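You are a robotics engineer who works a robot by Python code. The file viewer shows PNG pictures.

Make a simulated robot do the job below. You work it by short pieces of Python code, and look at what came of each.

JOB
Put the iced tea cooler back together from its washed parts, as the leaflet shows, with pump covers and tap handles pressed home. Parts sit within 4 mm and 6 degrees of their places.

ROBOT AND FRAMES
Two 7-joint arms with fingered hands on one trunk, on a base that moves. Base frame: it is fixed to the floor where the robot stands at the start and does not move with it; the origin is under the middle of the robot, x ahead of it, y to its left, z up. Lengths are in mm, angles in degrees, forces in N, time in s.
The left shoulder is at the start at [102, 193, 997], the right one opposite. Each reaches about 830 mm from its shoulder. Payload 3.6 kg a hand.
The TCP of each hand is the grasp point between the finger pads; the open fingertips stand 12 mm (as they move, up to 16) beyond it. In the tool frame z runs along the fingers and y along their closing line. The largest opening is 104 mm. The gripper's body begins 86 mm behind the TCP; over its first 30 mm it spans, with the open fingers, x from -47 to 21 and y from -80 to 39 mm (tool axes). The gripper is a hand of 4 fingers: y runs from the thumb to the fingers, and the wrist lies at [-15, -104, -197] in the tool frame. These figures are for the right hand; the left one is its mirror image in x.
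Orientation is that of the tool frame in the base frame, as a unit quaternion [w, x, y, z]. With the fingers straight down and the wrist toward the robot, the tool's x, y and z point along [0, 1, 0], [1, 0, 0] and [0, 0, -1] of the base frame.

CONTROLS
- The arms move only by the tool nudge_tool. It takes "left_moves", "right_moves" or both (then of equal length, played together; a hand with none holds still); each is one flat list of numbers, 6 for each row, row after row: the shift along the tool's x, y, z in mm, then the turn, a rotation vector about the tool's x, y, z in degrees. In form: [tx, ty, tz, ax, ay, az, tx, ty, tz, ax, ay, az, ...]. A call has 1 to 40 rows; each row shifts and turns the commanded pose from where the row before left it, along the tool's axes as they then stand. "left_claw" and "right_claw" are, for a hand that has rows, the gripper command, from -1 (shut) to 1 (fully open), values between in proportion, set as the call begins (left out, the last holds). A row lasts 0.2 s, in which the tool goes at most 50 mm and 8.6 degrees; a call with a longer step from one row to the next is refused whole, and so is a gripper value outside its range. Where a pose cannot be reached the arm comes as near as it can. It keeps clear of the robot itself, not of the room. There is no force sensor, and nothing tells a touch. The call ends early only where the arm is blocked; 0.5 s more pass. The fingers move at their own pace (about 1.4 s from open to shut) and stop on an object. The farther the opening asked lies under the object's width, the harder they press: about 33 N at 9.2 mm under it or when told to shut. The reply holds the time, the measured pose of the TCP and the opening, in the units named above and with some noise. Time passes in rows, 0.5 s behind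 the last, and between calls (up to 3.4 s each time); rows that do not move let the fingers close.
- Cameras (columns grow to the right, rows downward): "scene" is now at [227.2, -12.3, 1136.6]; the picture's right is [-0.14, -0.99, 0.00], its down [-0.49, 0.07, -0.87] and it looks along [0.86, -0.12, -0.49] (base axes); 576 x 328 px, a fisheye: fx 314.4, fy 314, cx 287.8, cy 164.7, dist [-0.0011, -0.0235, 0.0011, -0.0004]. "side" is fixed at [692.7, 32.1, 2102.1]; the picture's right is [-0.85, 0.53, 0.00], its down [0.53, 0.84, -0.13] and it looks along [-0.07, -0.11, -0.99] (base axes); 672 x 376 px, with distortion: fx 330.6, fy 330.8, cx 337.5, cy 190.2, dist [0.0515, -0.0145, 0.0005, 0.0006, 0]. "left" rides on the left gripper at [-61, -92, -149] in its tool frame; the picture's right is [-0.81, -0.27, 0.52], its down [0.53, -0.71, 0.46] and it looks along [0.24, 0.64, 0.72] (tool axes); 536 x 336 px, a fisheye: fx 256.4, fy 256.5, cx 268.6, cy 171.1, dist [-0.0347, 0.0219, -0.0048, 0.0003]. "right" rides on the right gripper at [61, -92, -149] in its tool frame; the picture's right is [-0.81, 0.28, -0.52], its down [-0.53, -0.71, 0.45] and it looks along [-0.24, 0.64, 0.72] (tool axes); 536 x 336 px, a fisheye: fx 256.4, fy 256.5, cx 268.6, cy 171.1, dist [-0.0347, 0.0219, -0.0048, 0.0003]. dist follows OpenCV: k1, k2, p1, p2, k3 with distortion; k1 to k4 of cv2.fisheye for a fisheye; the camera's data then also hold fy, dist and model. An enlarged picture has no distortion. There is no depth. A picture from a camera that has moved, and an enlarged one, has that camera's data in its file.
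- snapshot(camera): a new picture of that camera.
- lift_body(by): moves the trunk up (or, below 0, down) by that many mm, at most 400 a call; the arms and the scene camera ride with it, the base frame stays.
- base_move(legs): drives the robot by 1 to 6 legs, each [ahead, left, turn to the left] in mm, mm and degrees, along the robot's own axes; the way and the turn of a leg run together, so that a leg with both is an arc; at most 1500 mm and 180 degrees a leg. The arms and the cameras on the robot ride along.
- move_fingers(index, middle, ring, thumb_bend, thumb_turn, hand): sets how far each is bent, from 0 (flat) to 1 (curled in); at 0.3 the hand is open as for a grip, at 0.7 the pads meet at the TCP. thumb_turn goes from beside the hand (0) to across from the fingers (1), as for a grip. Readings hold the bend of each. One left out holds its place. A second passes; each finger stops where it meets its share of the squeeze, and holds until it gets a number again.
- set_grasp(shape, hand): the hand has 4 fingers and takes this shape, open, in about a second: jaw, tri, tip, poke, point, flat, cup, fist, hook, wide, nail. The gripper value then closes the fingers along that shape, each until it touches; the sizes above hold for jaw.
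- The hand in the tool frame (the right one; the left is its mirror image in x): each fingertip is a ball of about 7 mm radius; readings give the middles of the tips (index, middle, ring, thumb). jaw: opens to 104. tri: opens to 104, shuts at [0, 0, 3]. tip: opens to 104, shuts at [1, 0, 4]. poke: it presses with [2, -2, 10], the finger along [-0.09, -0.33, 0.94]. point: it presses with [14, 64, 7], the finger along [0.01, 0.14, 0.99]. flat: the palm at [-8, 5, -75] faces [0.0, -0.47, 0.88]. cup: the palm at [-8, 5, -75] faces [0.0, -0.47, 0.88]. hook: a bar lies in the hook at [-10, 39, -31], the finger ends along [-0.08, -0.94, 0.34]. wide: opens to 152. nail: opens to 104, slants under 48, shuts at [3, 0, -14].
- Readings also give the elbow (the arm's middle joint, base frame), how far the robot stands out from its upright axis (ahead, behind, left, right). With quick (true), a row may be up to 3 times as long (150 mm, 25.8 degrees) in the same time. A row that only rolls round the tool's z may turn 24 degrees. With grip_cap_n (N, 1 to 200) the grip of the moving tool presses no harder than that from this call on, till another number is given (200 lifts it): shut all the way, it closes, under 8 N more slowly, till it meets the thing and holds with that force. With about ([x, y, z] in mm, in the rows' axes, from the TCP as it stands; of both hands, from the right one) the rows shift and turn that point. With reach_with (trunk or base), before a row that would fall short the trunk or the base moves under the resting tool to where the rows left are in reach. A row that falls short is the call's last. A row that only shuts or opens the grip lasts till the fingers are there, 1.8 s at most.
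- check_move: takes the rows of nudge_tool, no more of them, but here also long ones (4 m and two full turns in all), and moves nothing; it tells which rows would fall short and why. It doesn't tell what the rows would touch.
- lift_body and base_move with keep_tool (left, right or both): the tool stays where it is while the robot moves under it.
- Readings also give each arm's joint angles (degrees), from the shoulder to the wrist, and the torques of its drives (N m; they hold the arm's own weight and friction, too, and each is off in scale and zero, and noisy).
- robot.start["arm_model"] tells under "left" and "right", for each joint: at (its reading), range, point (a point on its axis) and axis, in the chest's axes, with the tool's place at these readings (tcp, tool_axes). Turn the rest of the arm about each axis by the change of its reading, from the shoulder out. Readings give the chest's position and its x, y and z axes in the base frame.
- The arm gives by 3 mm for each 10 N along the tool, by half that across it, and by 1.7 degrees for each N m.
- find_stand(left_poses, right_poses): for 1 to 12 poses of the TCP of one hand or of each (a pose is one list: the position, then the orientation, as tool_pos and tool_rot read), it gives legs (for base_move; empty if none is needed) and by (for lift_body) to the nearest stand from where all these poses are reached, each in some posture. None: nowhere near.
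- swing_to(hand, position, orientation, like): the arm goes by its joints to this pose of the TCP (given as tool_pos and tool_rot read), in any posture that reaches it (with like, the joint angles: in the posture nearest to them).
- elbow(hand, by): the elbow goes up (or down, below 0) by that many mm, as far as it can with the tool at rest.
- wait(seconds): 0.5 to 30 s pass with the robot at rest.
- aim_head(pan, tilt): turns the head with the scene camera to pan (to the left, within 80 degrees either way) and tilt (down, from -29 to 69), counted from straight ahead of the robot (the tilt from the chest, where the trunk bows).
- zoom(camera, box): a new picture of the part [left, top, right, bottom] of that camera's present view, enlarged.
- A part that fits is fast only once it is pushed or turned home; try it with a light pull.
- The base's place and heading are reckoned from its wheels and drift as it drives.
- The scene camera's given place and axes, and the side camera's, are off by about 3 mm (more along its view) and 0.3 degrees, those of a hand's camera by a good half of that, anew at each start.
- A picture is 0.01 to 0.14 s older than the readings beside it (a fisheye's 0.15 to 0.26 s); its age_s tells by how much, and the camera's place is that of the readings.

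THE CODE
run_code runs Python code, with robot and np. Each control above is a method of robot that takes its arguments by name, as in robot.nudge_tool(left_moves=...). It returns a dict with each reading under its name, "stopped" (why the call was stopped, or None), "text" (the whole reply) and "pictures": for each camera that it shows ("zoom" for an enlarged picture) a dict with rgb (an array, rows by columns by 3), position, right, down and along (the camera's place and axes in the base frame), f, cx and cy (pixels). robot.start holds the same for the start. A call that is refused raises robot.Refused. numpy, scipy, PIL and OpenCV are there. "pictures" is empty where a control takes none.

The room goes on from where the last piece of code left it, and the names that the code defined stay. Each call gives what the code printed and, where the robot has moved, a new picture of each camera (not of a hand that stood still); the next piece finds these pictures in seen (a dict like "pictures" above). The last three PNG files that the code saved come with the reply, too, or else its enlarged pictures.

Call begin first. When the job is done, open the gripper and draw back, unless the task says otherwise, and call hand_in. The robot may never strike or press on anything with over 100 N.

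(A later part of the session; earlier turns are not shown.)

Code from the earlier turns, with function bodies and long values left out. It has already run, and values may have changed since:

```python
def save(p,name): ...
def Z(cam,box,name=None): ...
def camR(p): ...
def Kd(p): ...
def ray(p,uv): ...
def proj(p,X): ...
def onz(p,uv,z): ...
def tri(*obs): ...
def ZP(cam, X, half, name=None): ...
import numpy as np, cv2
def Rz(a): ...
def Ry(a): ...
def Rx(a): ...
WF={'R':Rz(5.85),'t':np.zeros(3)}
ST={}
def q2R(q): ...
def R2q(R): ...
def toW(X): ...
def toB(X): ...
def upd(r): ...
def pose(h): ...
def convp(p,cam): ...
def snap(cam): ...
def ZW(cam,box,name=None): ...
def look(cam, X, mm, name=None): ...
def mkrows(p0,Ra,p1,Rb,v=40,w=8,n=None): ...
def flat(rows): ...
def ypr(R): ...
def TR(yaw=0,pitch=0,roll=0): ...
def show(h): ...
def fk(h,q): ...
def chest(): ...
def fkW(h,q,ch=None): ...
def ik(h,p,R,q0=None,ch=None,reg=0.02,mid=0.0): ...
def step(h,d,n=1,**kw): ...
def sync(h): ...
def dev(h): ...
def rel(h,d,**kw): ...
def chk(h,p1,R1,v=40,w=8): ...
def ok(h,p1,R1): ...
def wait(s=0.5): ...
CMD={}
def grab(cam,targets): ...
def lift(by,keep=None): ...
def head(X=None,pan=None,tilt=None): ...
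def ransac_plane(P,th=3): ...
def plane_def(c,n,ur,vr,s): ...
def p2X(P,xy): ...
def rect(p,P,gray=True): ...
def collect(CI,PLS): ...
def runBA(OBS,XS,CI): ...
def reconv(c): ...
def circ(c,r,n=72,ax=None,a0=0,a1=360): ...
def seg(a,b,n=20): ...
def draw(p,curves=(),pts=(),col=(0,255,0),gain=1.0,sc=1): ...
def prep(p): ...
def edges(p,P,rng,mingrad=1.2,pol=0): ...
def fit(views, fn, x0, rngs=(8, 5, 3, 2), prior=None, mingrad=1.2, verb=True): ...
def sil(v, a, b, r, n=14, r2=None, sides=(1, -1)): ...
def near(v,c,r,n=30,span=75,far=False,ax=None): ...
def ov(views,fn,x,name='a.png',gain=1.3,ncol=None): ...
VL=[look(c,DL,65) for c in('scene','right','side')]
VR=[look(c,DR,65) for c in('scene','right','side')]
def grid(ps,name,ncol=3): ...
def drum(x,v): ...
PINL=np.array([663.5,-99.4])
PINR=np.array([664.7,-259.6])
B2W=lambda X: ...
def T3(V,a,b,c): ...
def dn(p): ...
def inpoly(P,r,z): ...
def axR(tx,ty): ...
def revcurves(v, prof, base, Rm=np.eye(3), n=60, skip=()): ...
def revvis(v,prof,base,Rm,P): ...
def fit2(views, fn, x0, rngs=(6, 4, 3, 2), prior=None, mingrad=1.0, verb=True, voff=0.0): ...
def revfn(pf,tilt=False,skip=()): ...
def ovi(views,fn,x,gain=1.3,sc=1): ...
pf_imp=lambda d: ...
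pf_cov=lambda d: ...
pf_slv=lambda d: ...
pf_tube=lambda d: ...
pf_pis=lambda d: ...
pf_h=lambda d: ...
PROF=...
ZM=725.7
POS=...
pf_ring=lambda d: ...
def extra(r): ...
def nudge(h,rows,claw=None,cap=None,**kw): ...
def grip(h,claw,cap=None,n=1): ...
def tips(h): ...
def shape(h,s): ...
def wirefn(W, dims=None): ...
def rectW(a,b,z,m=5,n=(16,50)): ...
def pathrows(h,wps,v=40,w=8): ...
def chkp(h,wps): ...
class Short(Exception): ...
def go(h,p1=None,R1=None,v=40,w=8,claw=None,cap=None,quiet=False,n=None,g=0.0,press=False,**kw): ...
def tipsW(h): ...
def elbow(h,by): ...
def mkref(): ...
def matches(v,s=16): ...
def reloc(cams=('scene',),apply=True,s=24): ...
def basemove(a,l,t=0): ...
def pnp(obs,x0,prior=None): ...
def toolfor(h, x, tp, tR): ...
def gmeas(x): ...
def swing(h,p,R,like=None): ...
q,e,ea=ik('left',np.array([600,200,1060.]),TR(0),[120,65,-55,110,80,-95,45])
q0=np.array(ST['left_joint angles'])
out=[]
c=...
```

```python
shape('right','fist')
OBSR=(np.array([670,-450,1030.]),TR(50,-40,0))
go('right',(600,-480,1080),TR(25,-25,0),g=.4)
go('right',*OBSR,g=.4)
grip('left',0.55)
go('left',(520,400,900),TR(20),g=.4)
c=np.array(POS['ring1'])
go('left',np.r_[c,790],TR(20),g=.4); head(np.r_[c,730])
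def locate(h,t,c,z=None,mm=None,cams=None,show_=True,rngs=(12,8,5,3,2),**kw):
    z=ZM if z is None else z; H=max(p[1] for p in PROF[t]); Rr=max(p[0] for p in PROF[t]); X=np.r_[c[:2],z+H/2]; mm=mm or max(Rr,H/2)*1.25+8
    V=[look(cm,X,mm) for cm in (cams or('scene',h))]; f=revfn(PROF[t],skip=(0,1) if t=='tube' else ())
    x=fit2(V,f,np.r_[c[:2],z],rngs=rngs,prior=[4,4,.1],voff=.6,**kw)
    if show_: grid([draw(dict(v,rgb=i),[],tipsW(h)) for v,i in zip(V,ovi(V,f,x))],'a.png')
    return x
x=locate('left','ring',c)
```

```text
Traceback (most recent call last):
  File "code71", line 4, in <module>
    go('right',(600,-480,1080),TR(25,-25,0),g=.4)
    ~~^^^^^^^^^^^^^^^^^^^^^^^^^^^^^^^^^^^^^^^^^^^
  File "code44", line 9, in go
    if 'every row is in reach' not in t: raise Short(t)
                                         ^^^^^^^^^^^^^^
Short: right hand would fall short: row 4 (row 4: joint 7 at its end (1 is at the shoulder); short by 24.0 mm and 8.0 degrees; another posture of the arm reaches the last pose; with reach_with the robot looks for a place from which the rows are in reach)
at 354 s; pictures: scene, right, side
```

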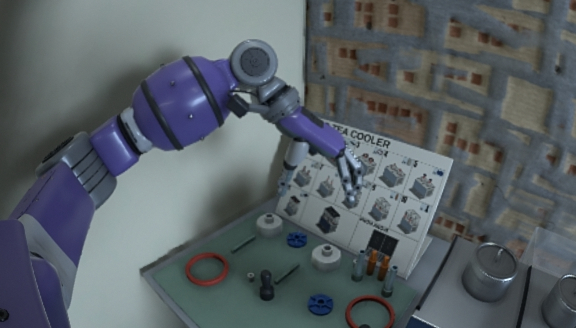

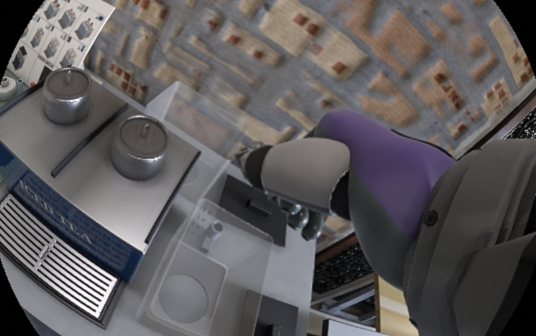

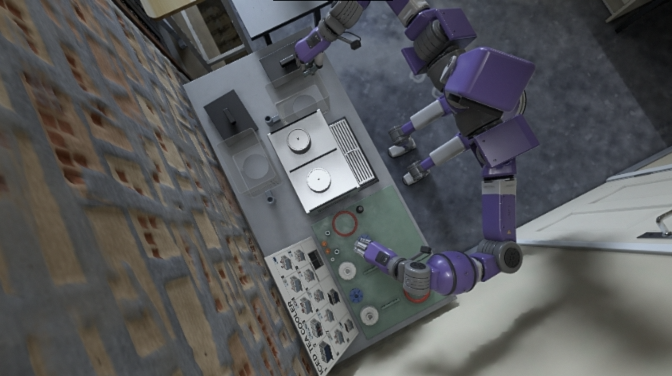

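```python
show('right')
q0=np.array(ST['right_joint angles'])
for P,A in[((600,-480,1150),(10,-50,0)),((670,-450,1030),(50,-40,0))]:
    q,e,ea=ik('right',np.array(P,float),TR(*A),[130,70,-70,110,70,-70,10]); print(q,e,fkW('right',q)[2][3])
    print(np.array([fkW('right',q0+(q-q0)*t)[0] for t in np.linspace(0,1,9)]).round(0).tolist())
```

```text
right p [ 540.2 -408.1 1100. ] ypr [-0.01 -9.99  0.1 ] w 0.0 elb [ 212. -609. 1157.] q [152, 83, -89, 128, -101, 79, -133]
[134.12 101.67 -86.25 123.56  60.75 -22.11  34.9 ] 0.009352672374449592 [ 121.12 -613.83 1118.66]
[[541.0, -408.0, 1100.0], [516.0, -326.0, 1107.0], [499.0, -274.0, 1158.0], [503.0, -265.0, 1226.0], [529.0, -300.0, 1280.0], [566.0, -359.0, 1296.0], [597.0, -420.0, 1269.0], [610.0, -463.0, 1214.0], [600.0, -480.0, 1150.0]]
[ 72.67  63.19 -18.54  77.29 126.1  -61.62 -59.31] 0.014139518101729894 [ 274.5  -576.28 1031.13]
[[541.0, -408.0, 1100.0], [527.0, -296.0, 1136.0], [526.0, -243.0, 1242.0], [569.0, -281.0, 1354.0], [650.0, -389.0, 1394.0], [730.0, -498.0, 1325.0], [765.0, -542.0, 1187.0], [739.0, -509.0, 1067.0], [670.0, -450.0, 1030.0]]
at 354 s; pictures: none, as the robot has not moved
```

```python
q,e,ea=ik('right',np.array([600,-480,1150.]),TR(10,-50,0),[130,70,-70,110,70,-70,10])
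swing('right',(600,-480,1150),TR(10,-50,0),like=q)
go('right',*OBSR,g=.4)
grip('left',0.55)
go('left',(520,400,900),TR(20),g=.4)
c=np.array(POS['ring1'])
go('left',np.r_[c,790],TR(20),g=.4); head(np.r_[c,730])
def locate(h,t,c,z=None,mm=None,cams=None,show_=True,rngs=(12,8,5,3,2),**kw):
    z=ZM if z is None else z; H=max(p[1] for p in PROF[t]); Rr=max(p[0] for p in PROF[t]); X=np.r_[c[:2],z+H/2]; mm=mm or max(Rr,H/2)*1.25+8
    V=[look(cm,X,mm) for cm in (cams or('scene',h))]; f=revfn(PROF[t],skip=(0,1) if t=='tube' else ())
    x=fit2(V,f,np.r_[c[:2],z],rngs=rngs,prior=[4,4,.1],voff=.6,**kw)
    if show_: grid([draw(dict(v,rgb=i),[],tipsW(h)) for v,i in zip(V,ovi(V,f,x))],'a.png')
    return x
x=locate('left','ring',c)
```

```text
right p [ 599.7 -479.9 1149.6] ypr [  9.99 -50.26  -0.01] w 0.0 elb [ 118. -614. 1125.] q [131, 102, -85, 124, 58, -21, 38]
(array([-0.32,  0.08, -0.4 ]), array([ 0.04, -0.26, -0.02]))
right p [ 670.7 -449.  1030. ] ypr [ 50.18 -40.23   0.3 ] w 0.0 elb [ 262. -599. 1123.] q [119, 75, -91, 77, 165, -49, -82]
   dev [0.7 1.  0. ] [0.32 0.03 0.37]
left p [518.1 399.9 900.2] ypr [19.83 -0.23 -0.11] w 116.6 elb [ 132.  393. 1156.] q [83, 102, -63, 109, 70, -46, 40]
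   dev [-1.9 -0.1  0.2] [-0.02 -0.26 -0.17]
left p [503.6 430.7 787.2] ypr [20.32  0.34 -0.12] w 116.6 elb [ 156.  397. 1132.] q [74, 97, -74, 100, 59, -28, 47]
   dev [ 1.4  0.8 -2.8] [-0.23  0.28  0.32]
fit [502.59 430.16 725.7 ] ['scene 69/266', 'left 76/265'] [-0.1  0.   0.   0.7 -0.3 -0.2]
at 369 s; pictures: scene, right, left, side, a.png
```

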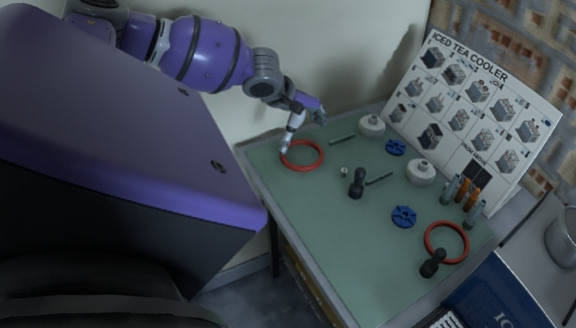

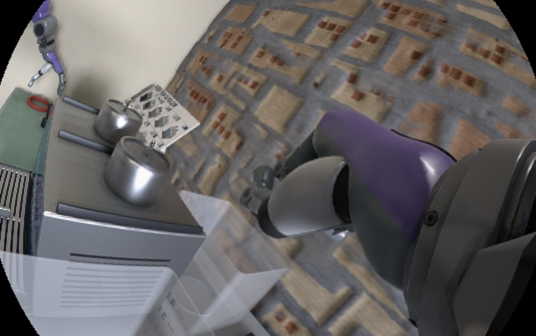

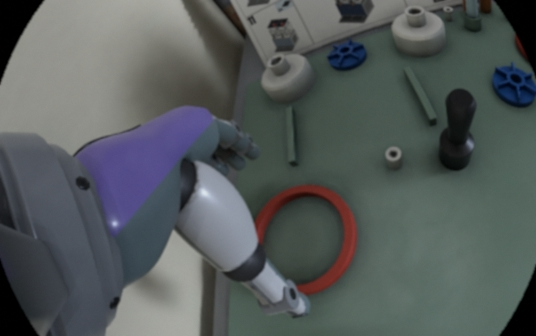

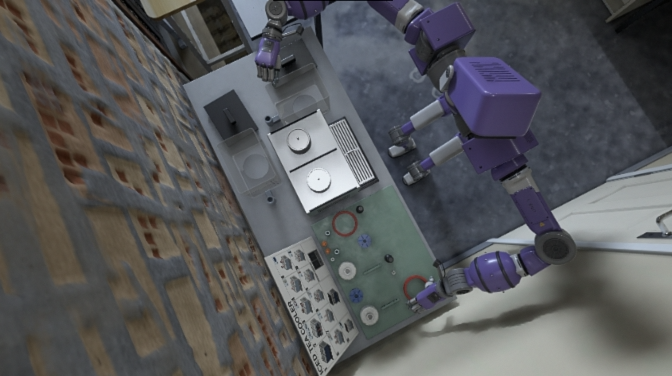

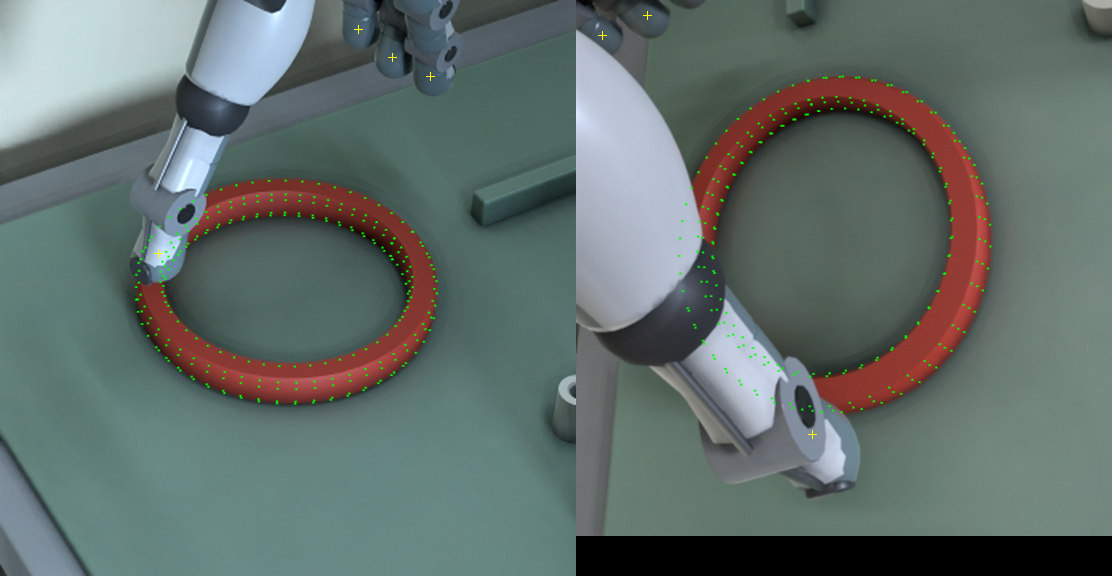

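```python
elbow('right',-80)
R=TR(20); pc=np.r_[x[:2],0]-4*R[:,0]
go('left',pc+[0,0,755],R,v=15,g=.3)
go('left',pc+[0,0,736.5],R,v=5); print(tips('left').tolist())
grip('left',0.15,cap=10); grip('left',0.15,n=3); print(ST['left_gripper_width'],tips('left').tolist(),dev('left'))
rel('left',(0,0,15),v=3); wait(); print(ST['left_gripper_width'],tips('left').tolist())
def held(h,t,x0,cams=('scene','right'),mm=None,rngs=(12,8,5,3,2),prior=(4,4,4,5,5),name='a.png',gain=1.3,skip=(),extra_=None):
    H=max(p[1] for p in PROF[t]); Rr=max(p[0] for p in PROF[t]); x0=np.array(x0,float); X=x0[:3]+[0,0,H/2]; mm=mm or max(Rr,H/2)*1.25+8
    V=[look(cm,X,mm) for cm in cams]; f=revfn(PROF[t],tilt=True,skip=skip)
    x=fit2(V,f,x0,rngs=rngs,prior=list(prior),voff=.5)
    if name: grid(ovi(V,f,x,gain),name)
    return x,V
x,V=held('left','ring',np.r_[x[:2],ZM+14,0,0],cams=('scene','left','side'))
```

```text
right p [ 670.6 -449.4 1030. ] ypr [ 49.92 -40.28   0.28] w 0.0 elb [ 271. -582. 1044.] q [76, 66, -26, 77, 132, -58, -62]
(array([0.28, 0.18, 0.  ]), array([ 0.22, -0.02, -0.05]))
left p [503.1 426.5 756.2] ypr [19.74 -0.02  0.16] w 116.6 elb [ 164.  394. 1122.] q [73, 93, -77, 97, 50, -25, 55]
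   dev [-0.9  0.1  1.2] [ 0.16  0.04 -0.26]
left p [502.2 426.3 737.7] ypr [19.74 -0.02  0.16] w 116.6 elb [ 169.  394. 1112.] q [71, 91, -78, 95, 46, -23, 59]
   dev [-1.8 -0.1  1.2] [ 0.16  0.04 -0.26]
[[-5.8, 65.7, -0.3], [11.3, 66.5, 0.6], [27.0, 66.5, -3.6], [-0.4, -65.5, -2.2]]
98.7 [[-6.0, 56.5, 4.4], [11.0, 57.4, 4.3], [27.0, 53.2, -0.2], [-0.4, -54.3, 2.6]] (array([0.91, 0.34, 3.  ]), array([ 0.19, -0.12, -0.26]))
left p [504.  425.8 753.3] ypr [19.9  -0.11  0.23] w 98.6 elb [ 166.  396. 1120.] q [72, 93, -77, 97, 49, -24, 56]
   dev [-0.  -0.6  1.8] [ 0.26 -0.02 -0.1 ]
98.0 [[-6.0, 56.5, 4.4], [10.2, 56.8, 3.9], [26.9, 52.7, -0.2], [-0.4, -54.3, 2.6]]
fit [502.46 430.91 739.78  -0.48   1.03] ['scene 50/265', 'left 57/256', 'side 60/267'] [-0.1  0.  -0.   0.4 -0.5  0.1  0.3  0.1 -0. ]
at 376 s; pictures: scene, left, side, a.png
```

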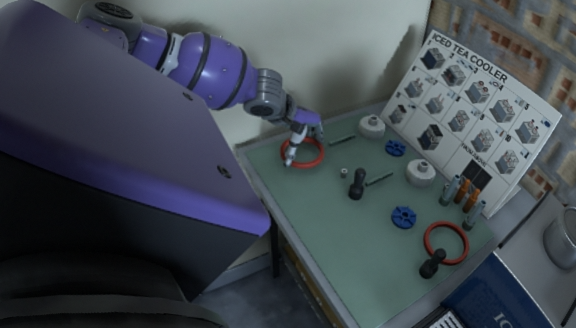

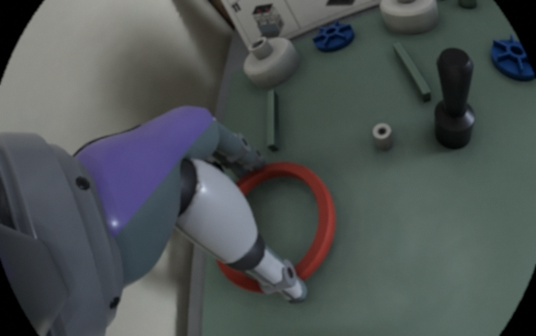

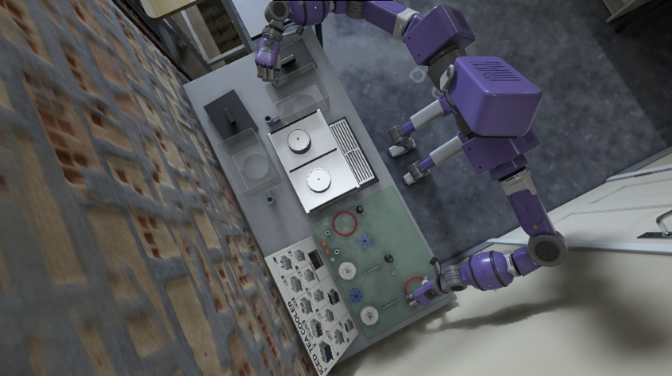

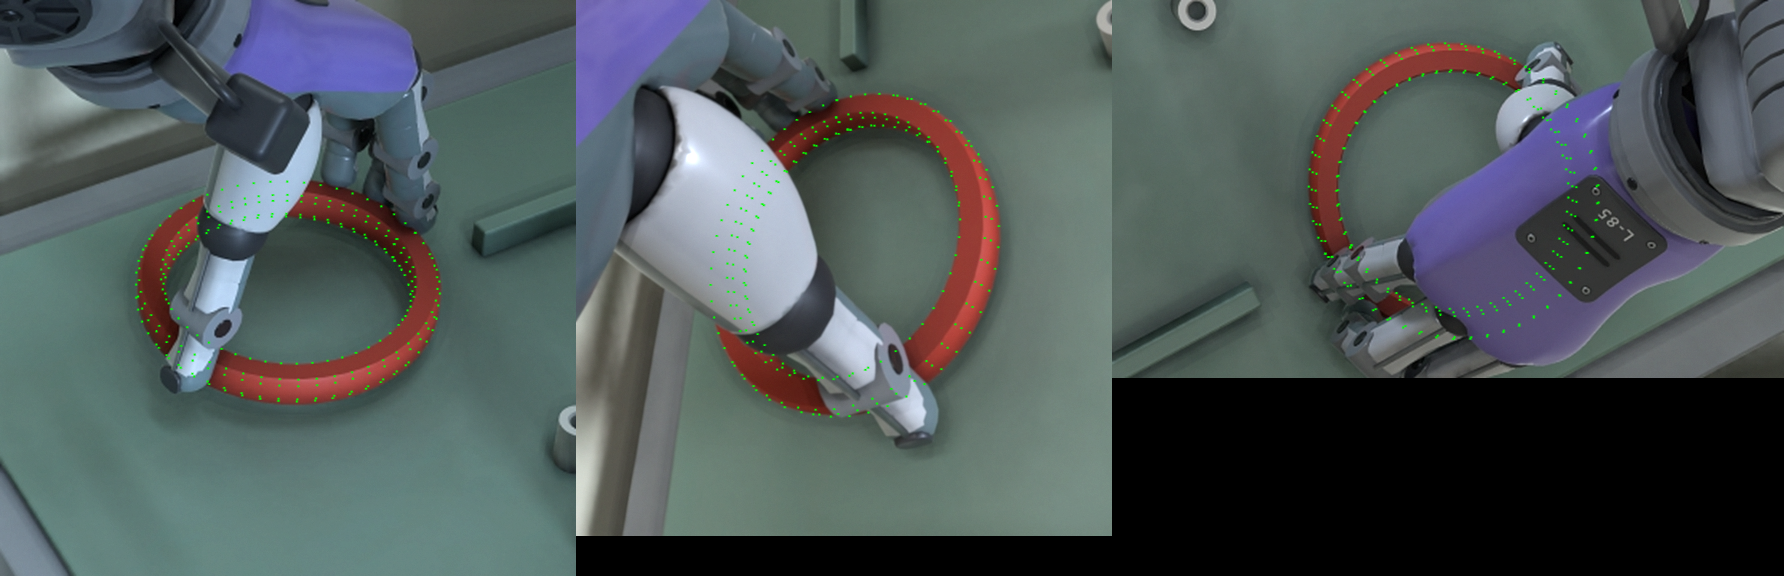

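```python
nudge('left',[[0,0,-25,0,0,0],[0,0,25,0,0,0],[0,0,-25,0,0,0],[0,0,25,0,0,0],[20,0,0,0,0,0],[-20,0,0,0,0,0],[0,-20,0,0,0,0],[0,20,0,0,0,0]]); wait(2)
print(ST['left_gripper_width'],tips('left').tolist())
x2,V=held('left','ring',x,cams=('scene','left'))
```

```text
97.4 [[-6.0, 56.5, 4.4], [10.8, 57.6, 4.4], [26.9, 52.7, -0.2], [-0.4, -54.3, 2.6]]
fit [503.77 432.24 738.26  -1.96   0.19] ['scene 70/266', 'left 61/254'] [-0.   0.   0.   0.4 -0.4 -0.1]
at 380 s; pictures: scene, side, a.png
```

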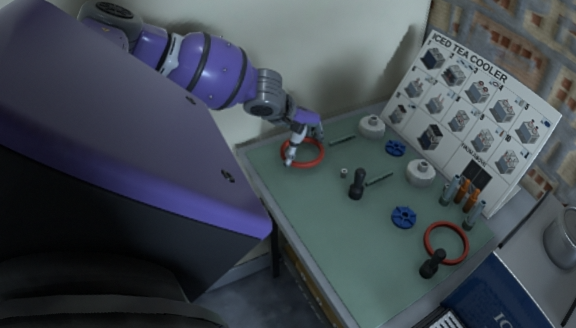

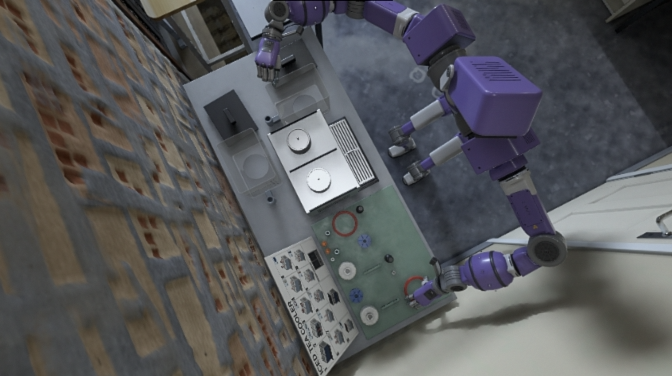

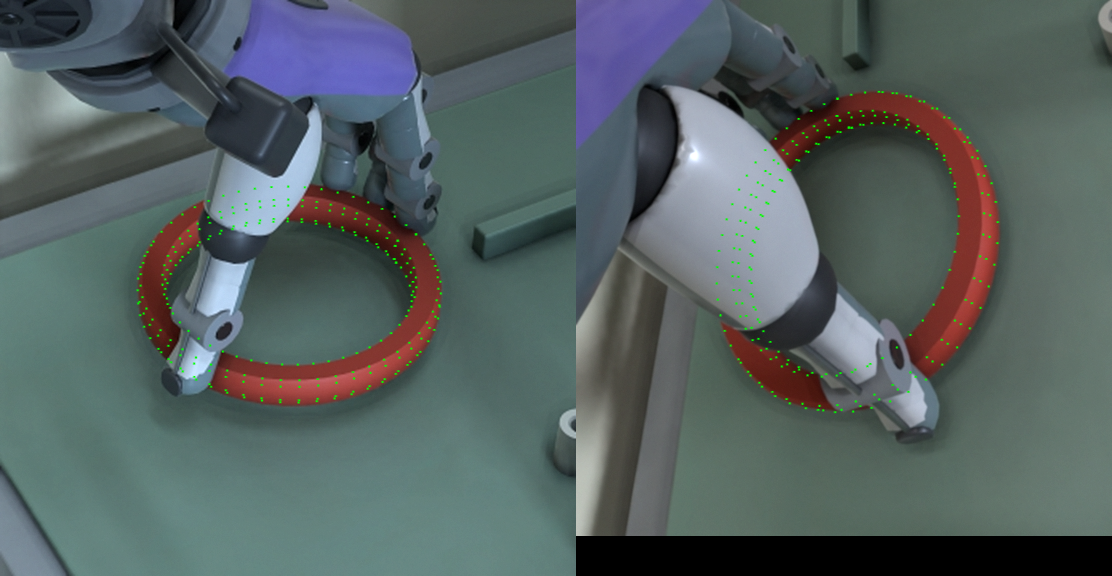

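```python
HAND={}
def sethand(h,x):
    p,R=CMD[h]; ax=axR(x[3],x[4])[:,2]; HAND[h]=(R.T@(np.array(x[:3])-p),R.T@ax)
def ax2t(ax):
    v=np.cross([0,0,1.],ax); s=np.linalg.norm(v); return np.degrees(v/s*np.arcsin(min(s,1)))[:2] if s>1e-9 else np.zeros(2)
def predict(h):
    p,R=CMD[h]; return np.r_[p+R@HAND[h][0],ax2t(R@HAND[h][1])]
def aim(h,target,R=None,level=1.0):
    # tool pose that puts the held part's base at target, upright
    R=CMD[h][1] if R is None else R
    t=ax2t(R@HAND[h][1])*level; R=axR(-t[0],-t[1])@R
    return np.array(target,float)-R@HAND[h][0],R
sethand('left',x2)
Rd=TR(-20)
print(chkp('left',[((520,380,860),TR(15)),((600,150,1030),TR(0)),((664.7,-259.6,1025),Rd),((664.7,-259.6,950),Rd)]))
go('left',(520,380,860),TR(15),v=25,quiet=True)
go('left',(600,150,1030),TR(0),v=35,quiet=True)
go('left',(664.7,-259.6,1025),Rd,v=35,g=.3)
go('left',*aim('left',np.r_[PINR,984]),v=10)
print(ST['left_gripper_width'],tips('left').tolist())
head(np.r_[PINR,980])
x,V=held('left','ring',predict('left'),cams=('scene','right','left'))
```

```text
every row is in reach
left p [ 665.9 -259.3 1026.4] ypr [-19.8   -0.12   0.19] w 97.0 elb [ 462.   43. 1123.] q [119, -3, -67, 72, 51, -87, 48]
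   dev [1.2 0.3 1.4] [ 0.14 -0.18  0.2 ]
left p [ 662.8 -264.1  995.5] ypr [-20.07  -0.91   1.46] w 97.0 elb [ 463.   45. 1121.] q [118, -2, -74, 74, 52, -83, 52]
   dev [ 2.   0.4 -1.5] [-0.32  0.05 -0.12]
97.0 [[-6.0, 56.5, 4.4], [11.2, 57.8, 4.4], [26.9, 52.7, -0.2], [-0.2, -54.5, 2.9]]
fit [ 665.67 -258.88  983.1    -0.41   -0.27] ['scene 64/266', 'right 61/259', 'left 67/255'] [ 0.  -0.1  0.  -0.3 -0.1 -0.7  0.1  0.8  0.3]
at 391 s; pictures: scene, left, side, a.png
```

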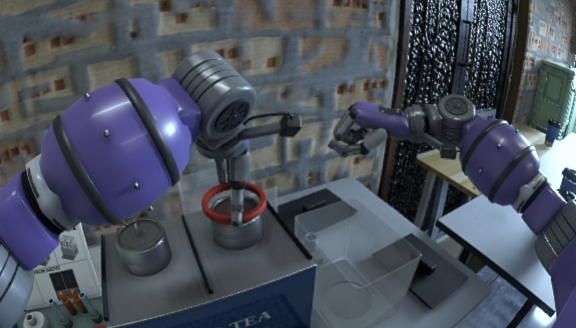

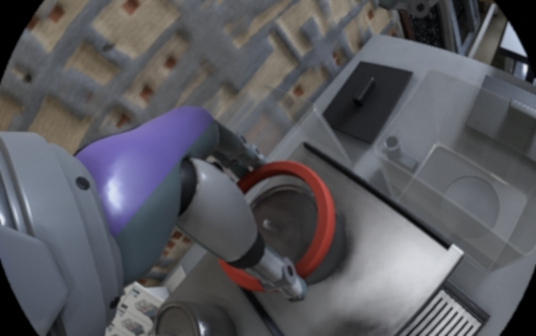

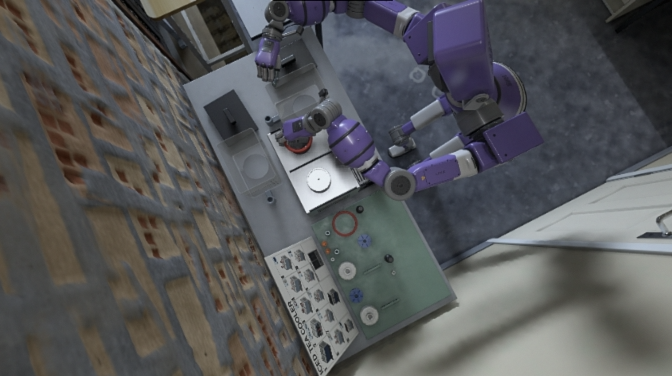

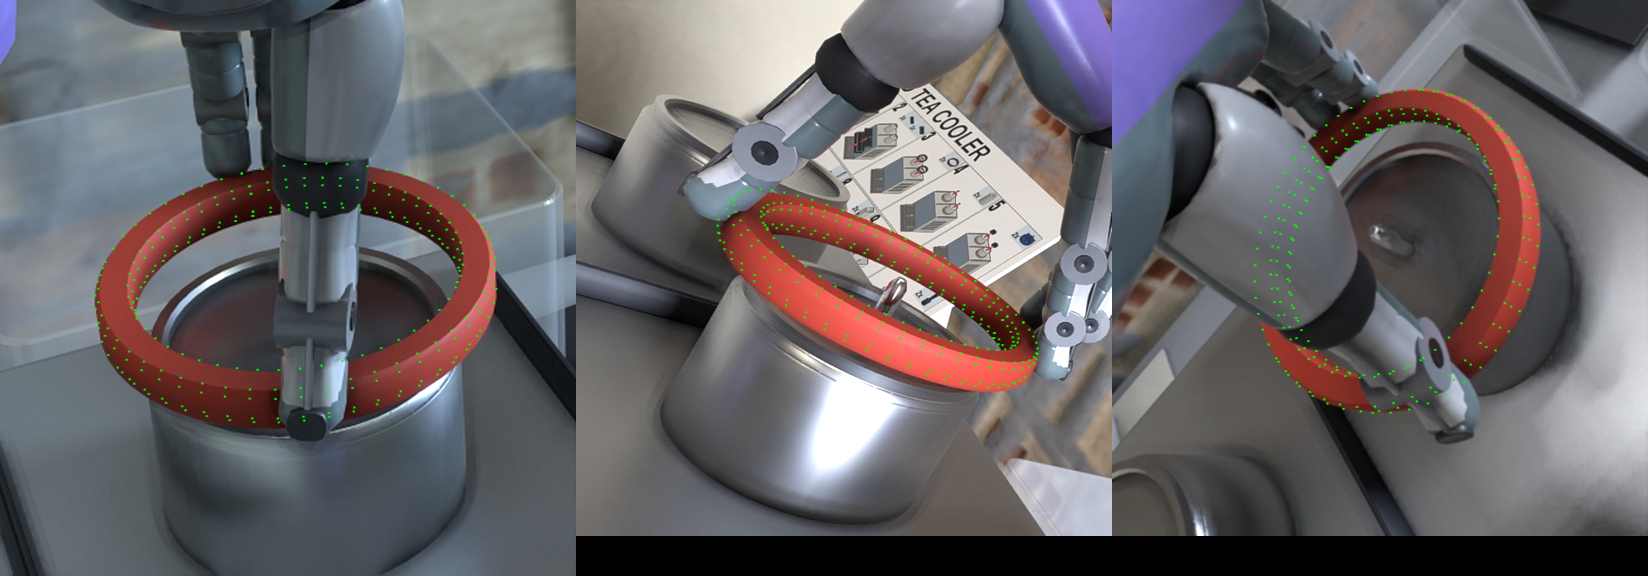

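```python
def drumc(v,c,R=41.6,z0=918.5,pin=False):
    Z_=lambda z:np.r_[c[:2],z]
    C=[near(v,Z_(z0),R,40)]+sil(v,Z_(z0+4),Z_(962),R,16)
    if pin: C+=sil(v,Z_(973),Z_(987),3,10)
    return [(P,None) for P in C]
Vd=VR+V[:2]
xd=fit2(Vd,lambda x,v,vis:drumc(v,x,x[2],x[3]),[*PINR,41.6,918.5],rngs=(5,3,2),voff=.6)
Vd=VL; xd2=fit2(Vd,lambda x,v,vis:drumc(v,x,x[2],x[3],True),[*PINL,41.6,918.5],rngs=(5,3,2),voff=.6)
Vd=VR; xd3=fit2(Vd,lambda x,v,vis:drumc(v,x,x[2],x[3],True),[*PINR,41.6,918.5],rngs=(5,3,2),voff=.6)
```

```text
fit [ 665.34 -259.14   41.95  919.02] ['scene 61/72', 'right 43/72', 'side 68/72', 'scene 2/72', 'right 25/72'] [-0.  -0.1 -0.  -0.   1.2  0.1  0.6 -0.2  0.1 -0.  -0.   0.  -0.2  0.1 -0. ]
fit [663.6  -98.98  41.97 919.24] ['scene 74/92', 'right 76/92', 'side 80/92'] [-0.  -0.1 -0.  -0.3  1.2  0.3  0.5  0.1 -0. ]
fit [ 665.17 -259.12   41.95  919.22] ['scene 73/92', 'right 68/92', 'side 84/92'] [-0.  -0.1 -0.  -0.1  1.3  0.   0.4 -0.2  0.1]
at 391 s; pictures: none, as the robot has not moved
```

```python
PINL=np.array([663.6,-99.0]);PINR=np.array([665.2,-259.1])
def drumc(v,c,R=42,z0=919.1,pin=False):
    Z_=lambda z:np.r_[c[:2],z]
    C=[near(v,Z_(z0),R,40)]+sil(v,Z_(z0+4),Z_(962),R,16)
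    if pin: C+=sil(v,Z_(973),Z_(987),3,10)
    return [(P,None) for P in C]
grid([draw(v,[P for P,m in drumc(v,PINR)],gain=1.4) for v in V[:2]],'a.png')
for v in V[:2]: fit2([v],lambda x,v,vis:drumc(v,x),PINR,rngs=(8,5,3,2))
```

```text
fit [ 665.69 -258.54] ['scene 40/72'] []
fit [ 667.73 -257.12] ['right 49/72'] []
at 391 s; pictures: a.png
```

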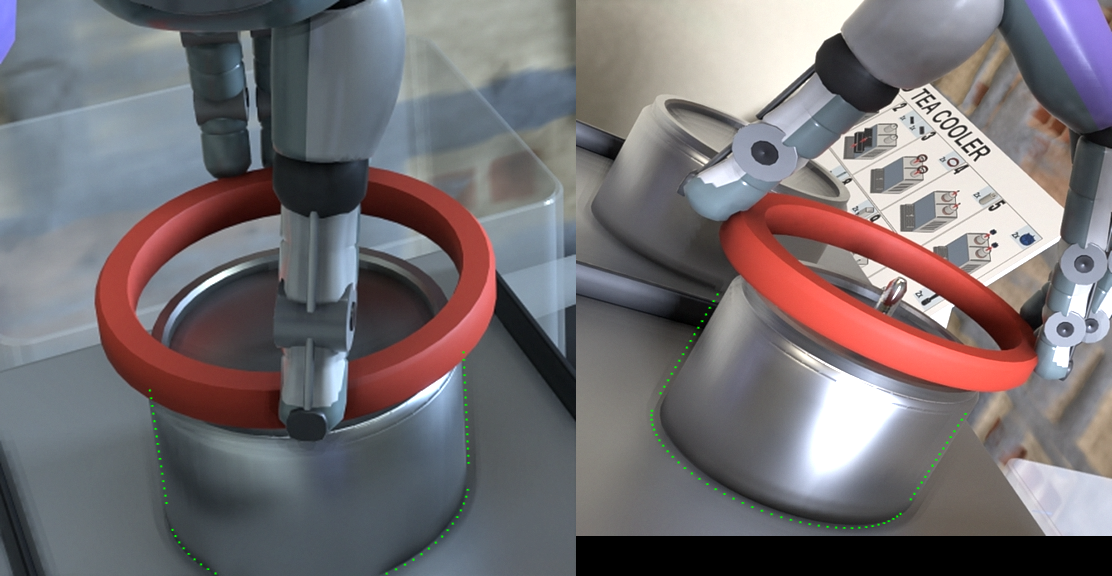

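```python
def register(v,ref,rngs=(10,7,4,3,2),verb=True):
    # shift the camera so that the known reference curves fit
    x=fit2([v],lambda x,vv,vis:[(P+x,m) for P,m in ref(vv)],[0,0,0],rngs=rngs,prior=[1.5,1.5,1.5],verb=False)
    v['position']=v['position']-x
    E=[edges(v,P,2) for P,m in ref(v)]; n=sum(((abs(((proj(v,P)-e)*nn).sum(1))<1.2)&o).sum() for (P,m),(e,nn,o) in zip(ref(v),E))
    if verb: print(' reg',v['cam'],x.round(1),n,'/',sum(len(P) for P,m in ref(v)))
    return x
def held(h,t,x0,cams=('scene','right'),mm=None,rngs=(12,8,5,3,2),prior=(4,4,4,5,5),name='a.png',gain=1.3,skip=(),ref=None,refX=None,refmm=60,sc=1):
    H=max(p[1] for p in PROF[t]); Rr=max(p[0] for p in PROF[t]); x0=np.array(x0,float); X=x0[:3]+[0,0,H/2]; mm=mm or max(Rr,H/2)*1.25+8
    V=[look(cm,X,mm) for cm in cams]; f=revfn(PROF[t],tilt=True,skip=skip); out=[]
    if ref is not None:
        for v in V:
            if v['cam']==h: continue
            vr=look(v['cam'],refX,refmm) if refX is not None else v
            d=register(vr,ref)
            if vr is not v: v['position']=v['position']-d
    x=fit2(V,f,x0,rngs=rngs,prior=list(prior),voff=.3)
    if name:
        ims=ovi(V,f,x,gain)
        if ref is not None: ims=[draw(dict(v,rgb=i),[P for P,m in ref(v)],col=(255,255,0)) if v['cam']!=h else i for v,i in zip(V,ims)]
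        grid(ims,name)
    return x,V
refR=lambda v:drumc(v,PINR); refL=lambda v:drumc(v,PINL)
x,V=held('left','ring',x,ref=refR,refX=np.r_[PINR,940],name=None); sethand('left',x)
go('left',*aim('left',np.r_[PINR,976]),v=3,w=1); wait()
x,V=held('left','ring',predict('left'),ref=refR,refX=np.r_[PINR,940]); sethand('left',x)
```

```text
reg scene [0.3 0.6 0.1] 54 / 72
 reg right [ 1.7 -0.3  1.4] 57 / 72
fit [ 665.29 -259.37  982.83   -0.3    -0.75] ['scene 74/266', 'right 102/259'] [-0.  0. -0.  0. -0.  0.]
left p [ 660.  -265.5  990.5] ypr [-20.06  -0.23   1.88] w 96.2 elb [ 462.   47. 1138.] q [120, -2, -79, 74, 56, -80, 54]
   dev [-0.9 -1.1  0.3] [ 0.   -0.21 -0.11]
 reg scene [0.2 0.6 0.1] 46 / 72
 reg right [ 1.7 -0.4  1.5] 59 / 72
fit [ 664.69 -259.72  976.05   -1.03   -0.06] ['scene 65/267', 'right 91/260'] [ 0.  0. -0. -0. -0.  0.]
at 392 s; pictures: scene, left, side, a.png
```

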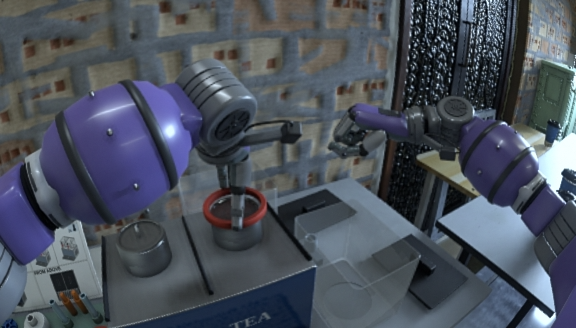

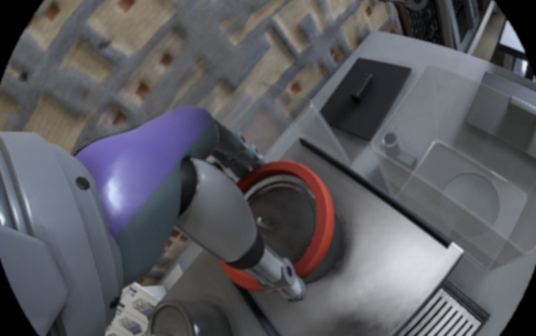

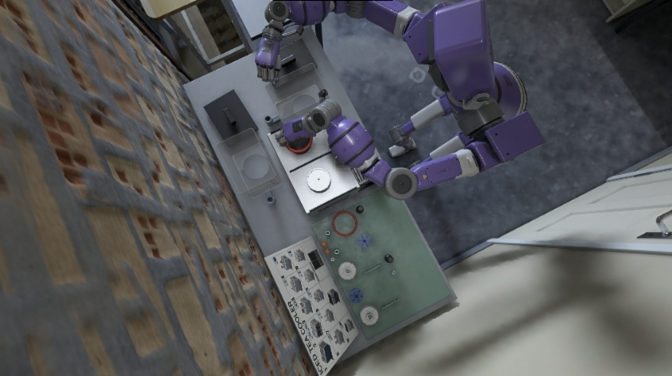

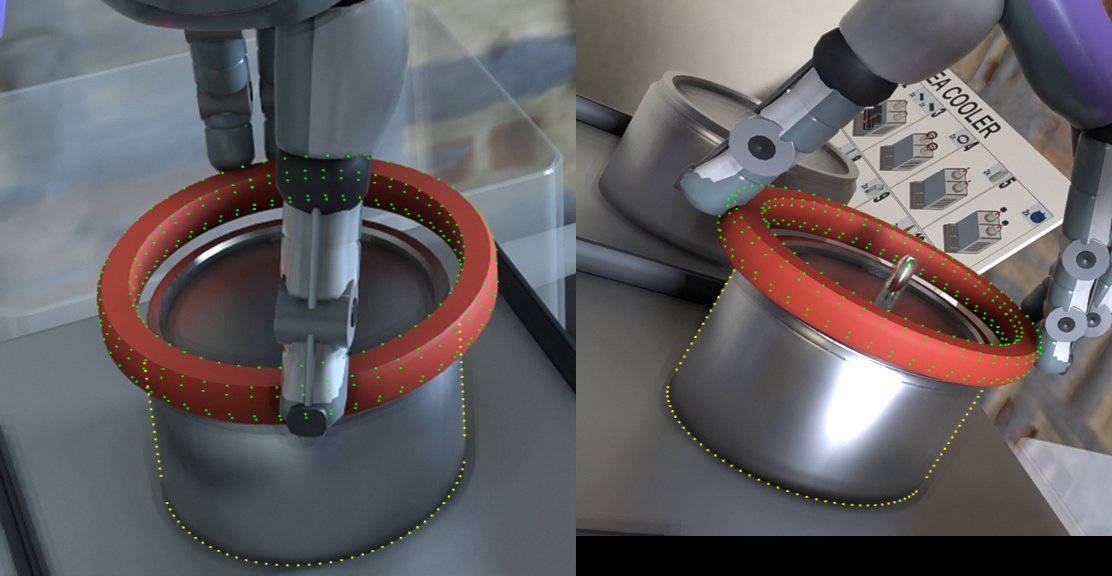

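```python
p,R=aim('left',np.r_[PINR,972],level=0.5); go('left',p,R,v=2,w=1,quiet=True)
rel('left',(0,0,-13),v=2,press=True); wait()
x,V=held('left','ring',predict('left'),ref=refR,refX=np.r_[PINR,940],name='b.png')
grip('left',0.65,n=3); wait(1)
rel('left',(0,0,55),v=15); wait()
x,V=held('left','ring',np.r_[PINR,919.1,0,0],ref=None,mm=75)
```

```text
left p [ 660.8 -263.7  971.5] ypr [-19.95   0.42   2.56] w 97.7 elb [ 464.   48. 1137.] q [122, -2, -83, 74, 58, -77, 56]
   dev [-0.5  0.2 -1.6] [0.35 0.14 0.  ]
 reg scene [0.2 0.7 0.2] 30 / 72
 reg right [ 1.8 -0.2  1.3] 44 / 72
fit [ 665.45 -259.28  958.72   -0.82   -0.14] ['scene 32/267', 'right 77/264'] [ 0.  -0.   0.  -0.1  0.  -0.2]
left p [ 663.1 -262.6 1026.6] ypr [-19.95   0.48   2.47] w 120.2 elb [ 456.   46. 1193.] q [133, -2, -87, 71, 70, -76, 55]
   dev [ 1.8  1.2 -1.5] [0.28 0.23 0.  ]
fit [ 666.78 -258.38  919.18    0.51   -1.43] ['scene 66/267', 'right 49/265'] [-0. -0. -0.  0.  0.  0.]
at 404 s; pictures: scene, left, side, b.png, a.png
```

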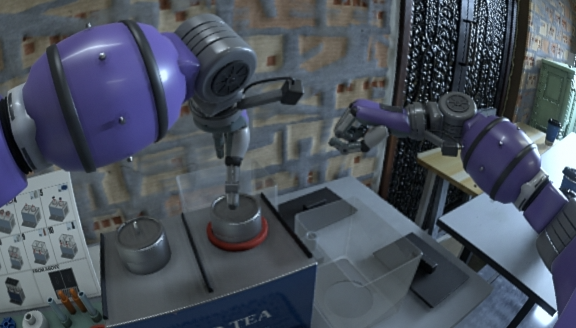

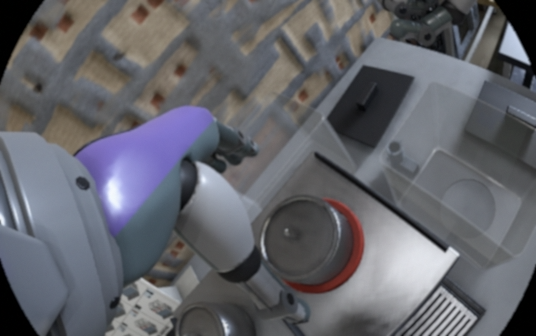

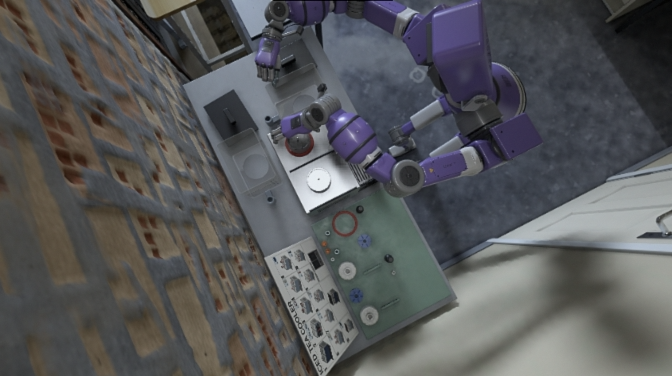

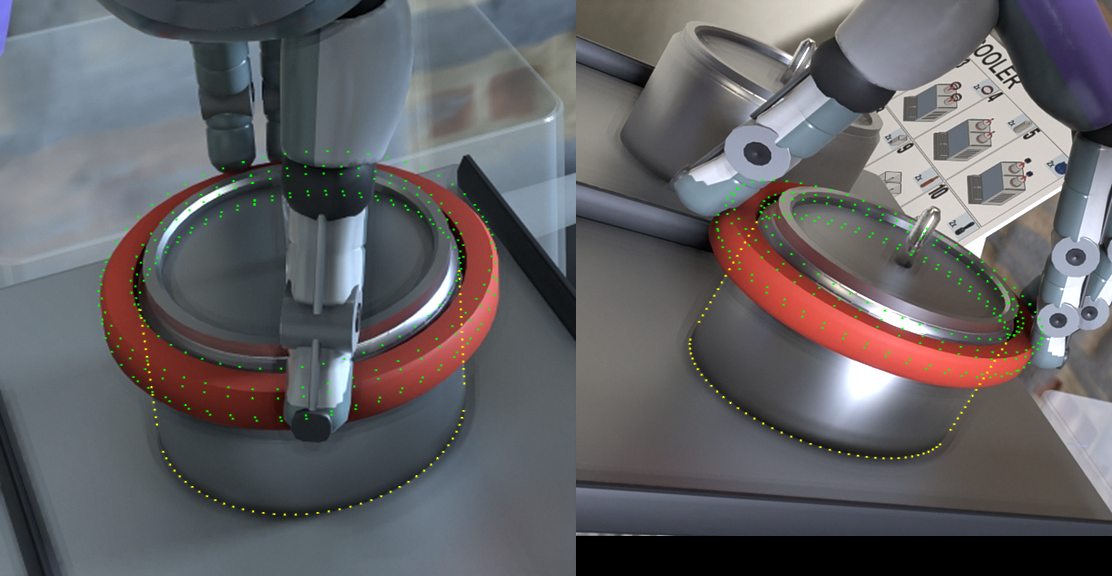

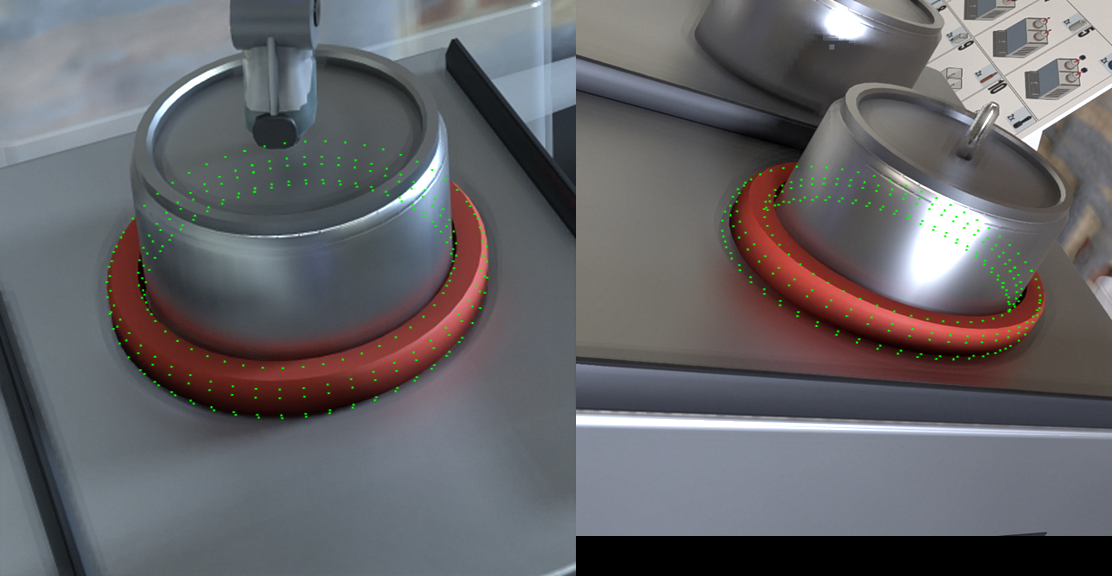

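```python
go('left',(660,-200,1045),Rd,quiet=True,claw=0.54)
R=TR(-50); c=np.array(POS['ring2']); pc=np.r_[c,0]-4*R[:,0]
go('left',pc+[0,20,1040],R,quiet=True,g=.3)
go('left',pc+[0,0,840],R,g=.3); head(np.r_[c,730]); print(tips('left').tolist())
x=locate('left','ring',c,cams=('left','side'))
pc=np.r_[x[:2],0]-4*R[:,0]
go('left',pc+[0,0,790],R,v=12,g=.3); wait()
grid([look('left',[690,60,780],70),look('scene',[660,60,780],100),look('side',[660,60,780],100)],'b.png')
```

```text
left p [640.   69.6 838.2] ypr [-49.78   0.03  -0.11] w 118.1 elb [ 345.  322. 1075.] q [105, 55, -84, 95, 88, -47, -13]
   dev [ 0.7  0.  -1.8] [-0.04  0.11  0.22]
[[-6.7, 64.8, -0.6], [11.1, 65.5, 0.2], [26.9, 66.4, -3.3], [0.8, -66.6, -1.4]]
fit [642.36  73.06 725.71] ['left 96/266', 'side 77/237'] [ 0.1 -0.7 -0.2 -0.1  0.7  0. ]
left p [637.8  70.4 789.2] ypr [-49.93   0.21  -0.29] w 118.1 elb [ 348.  317. 1053.] q [99, 53, -85, 92, 86, -42, -16]
   dev [-1.5 -0.1 -0.8] [-0.03  0.36  0.07]
at 413 s; pictures: scene, left, side, a.png, b.png
```

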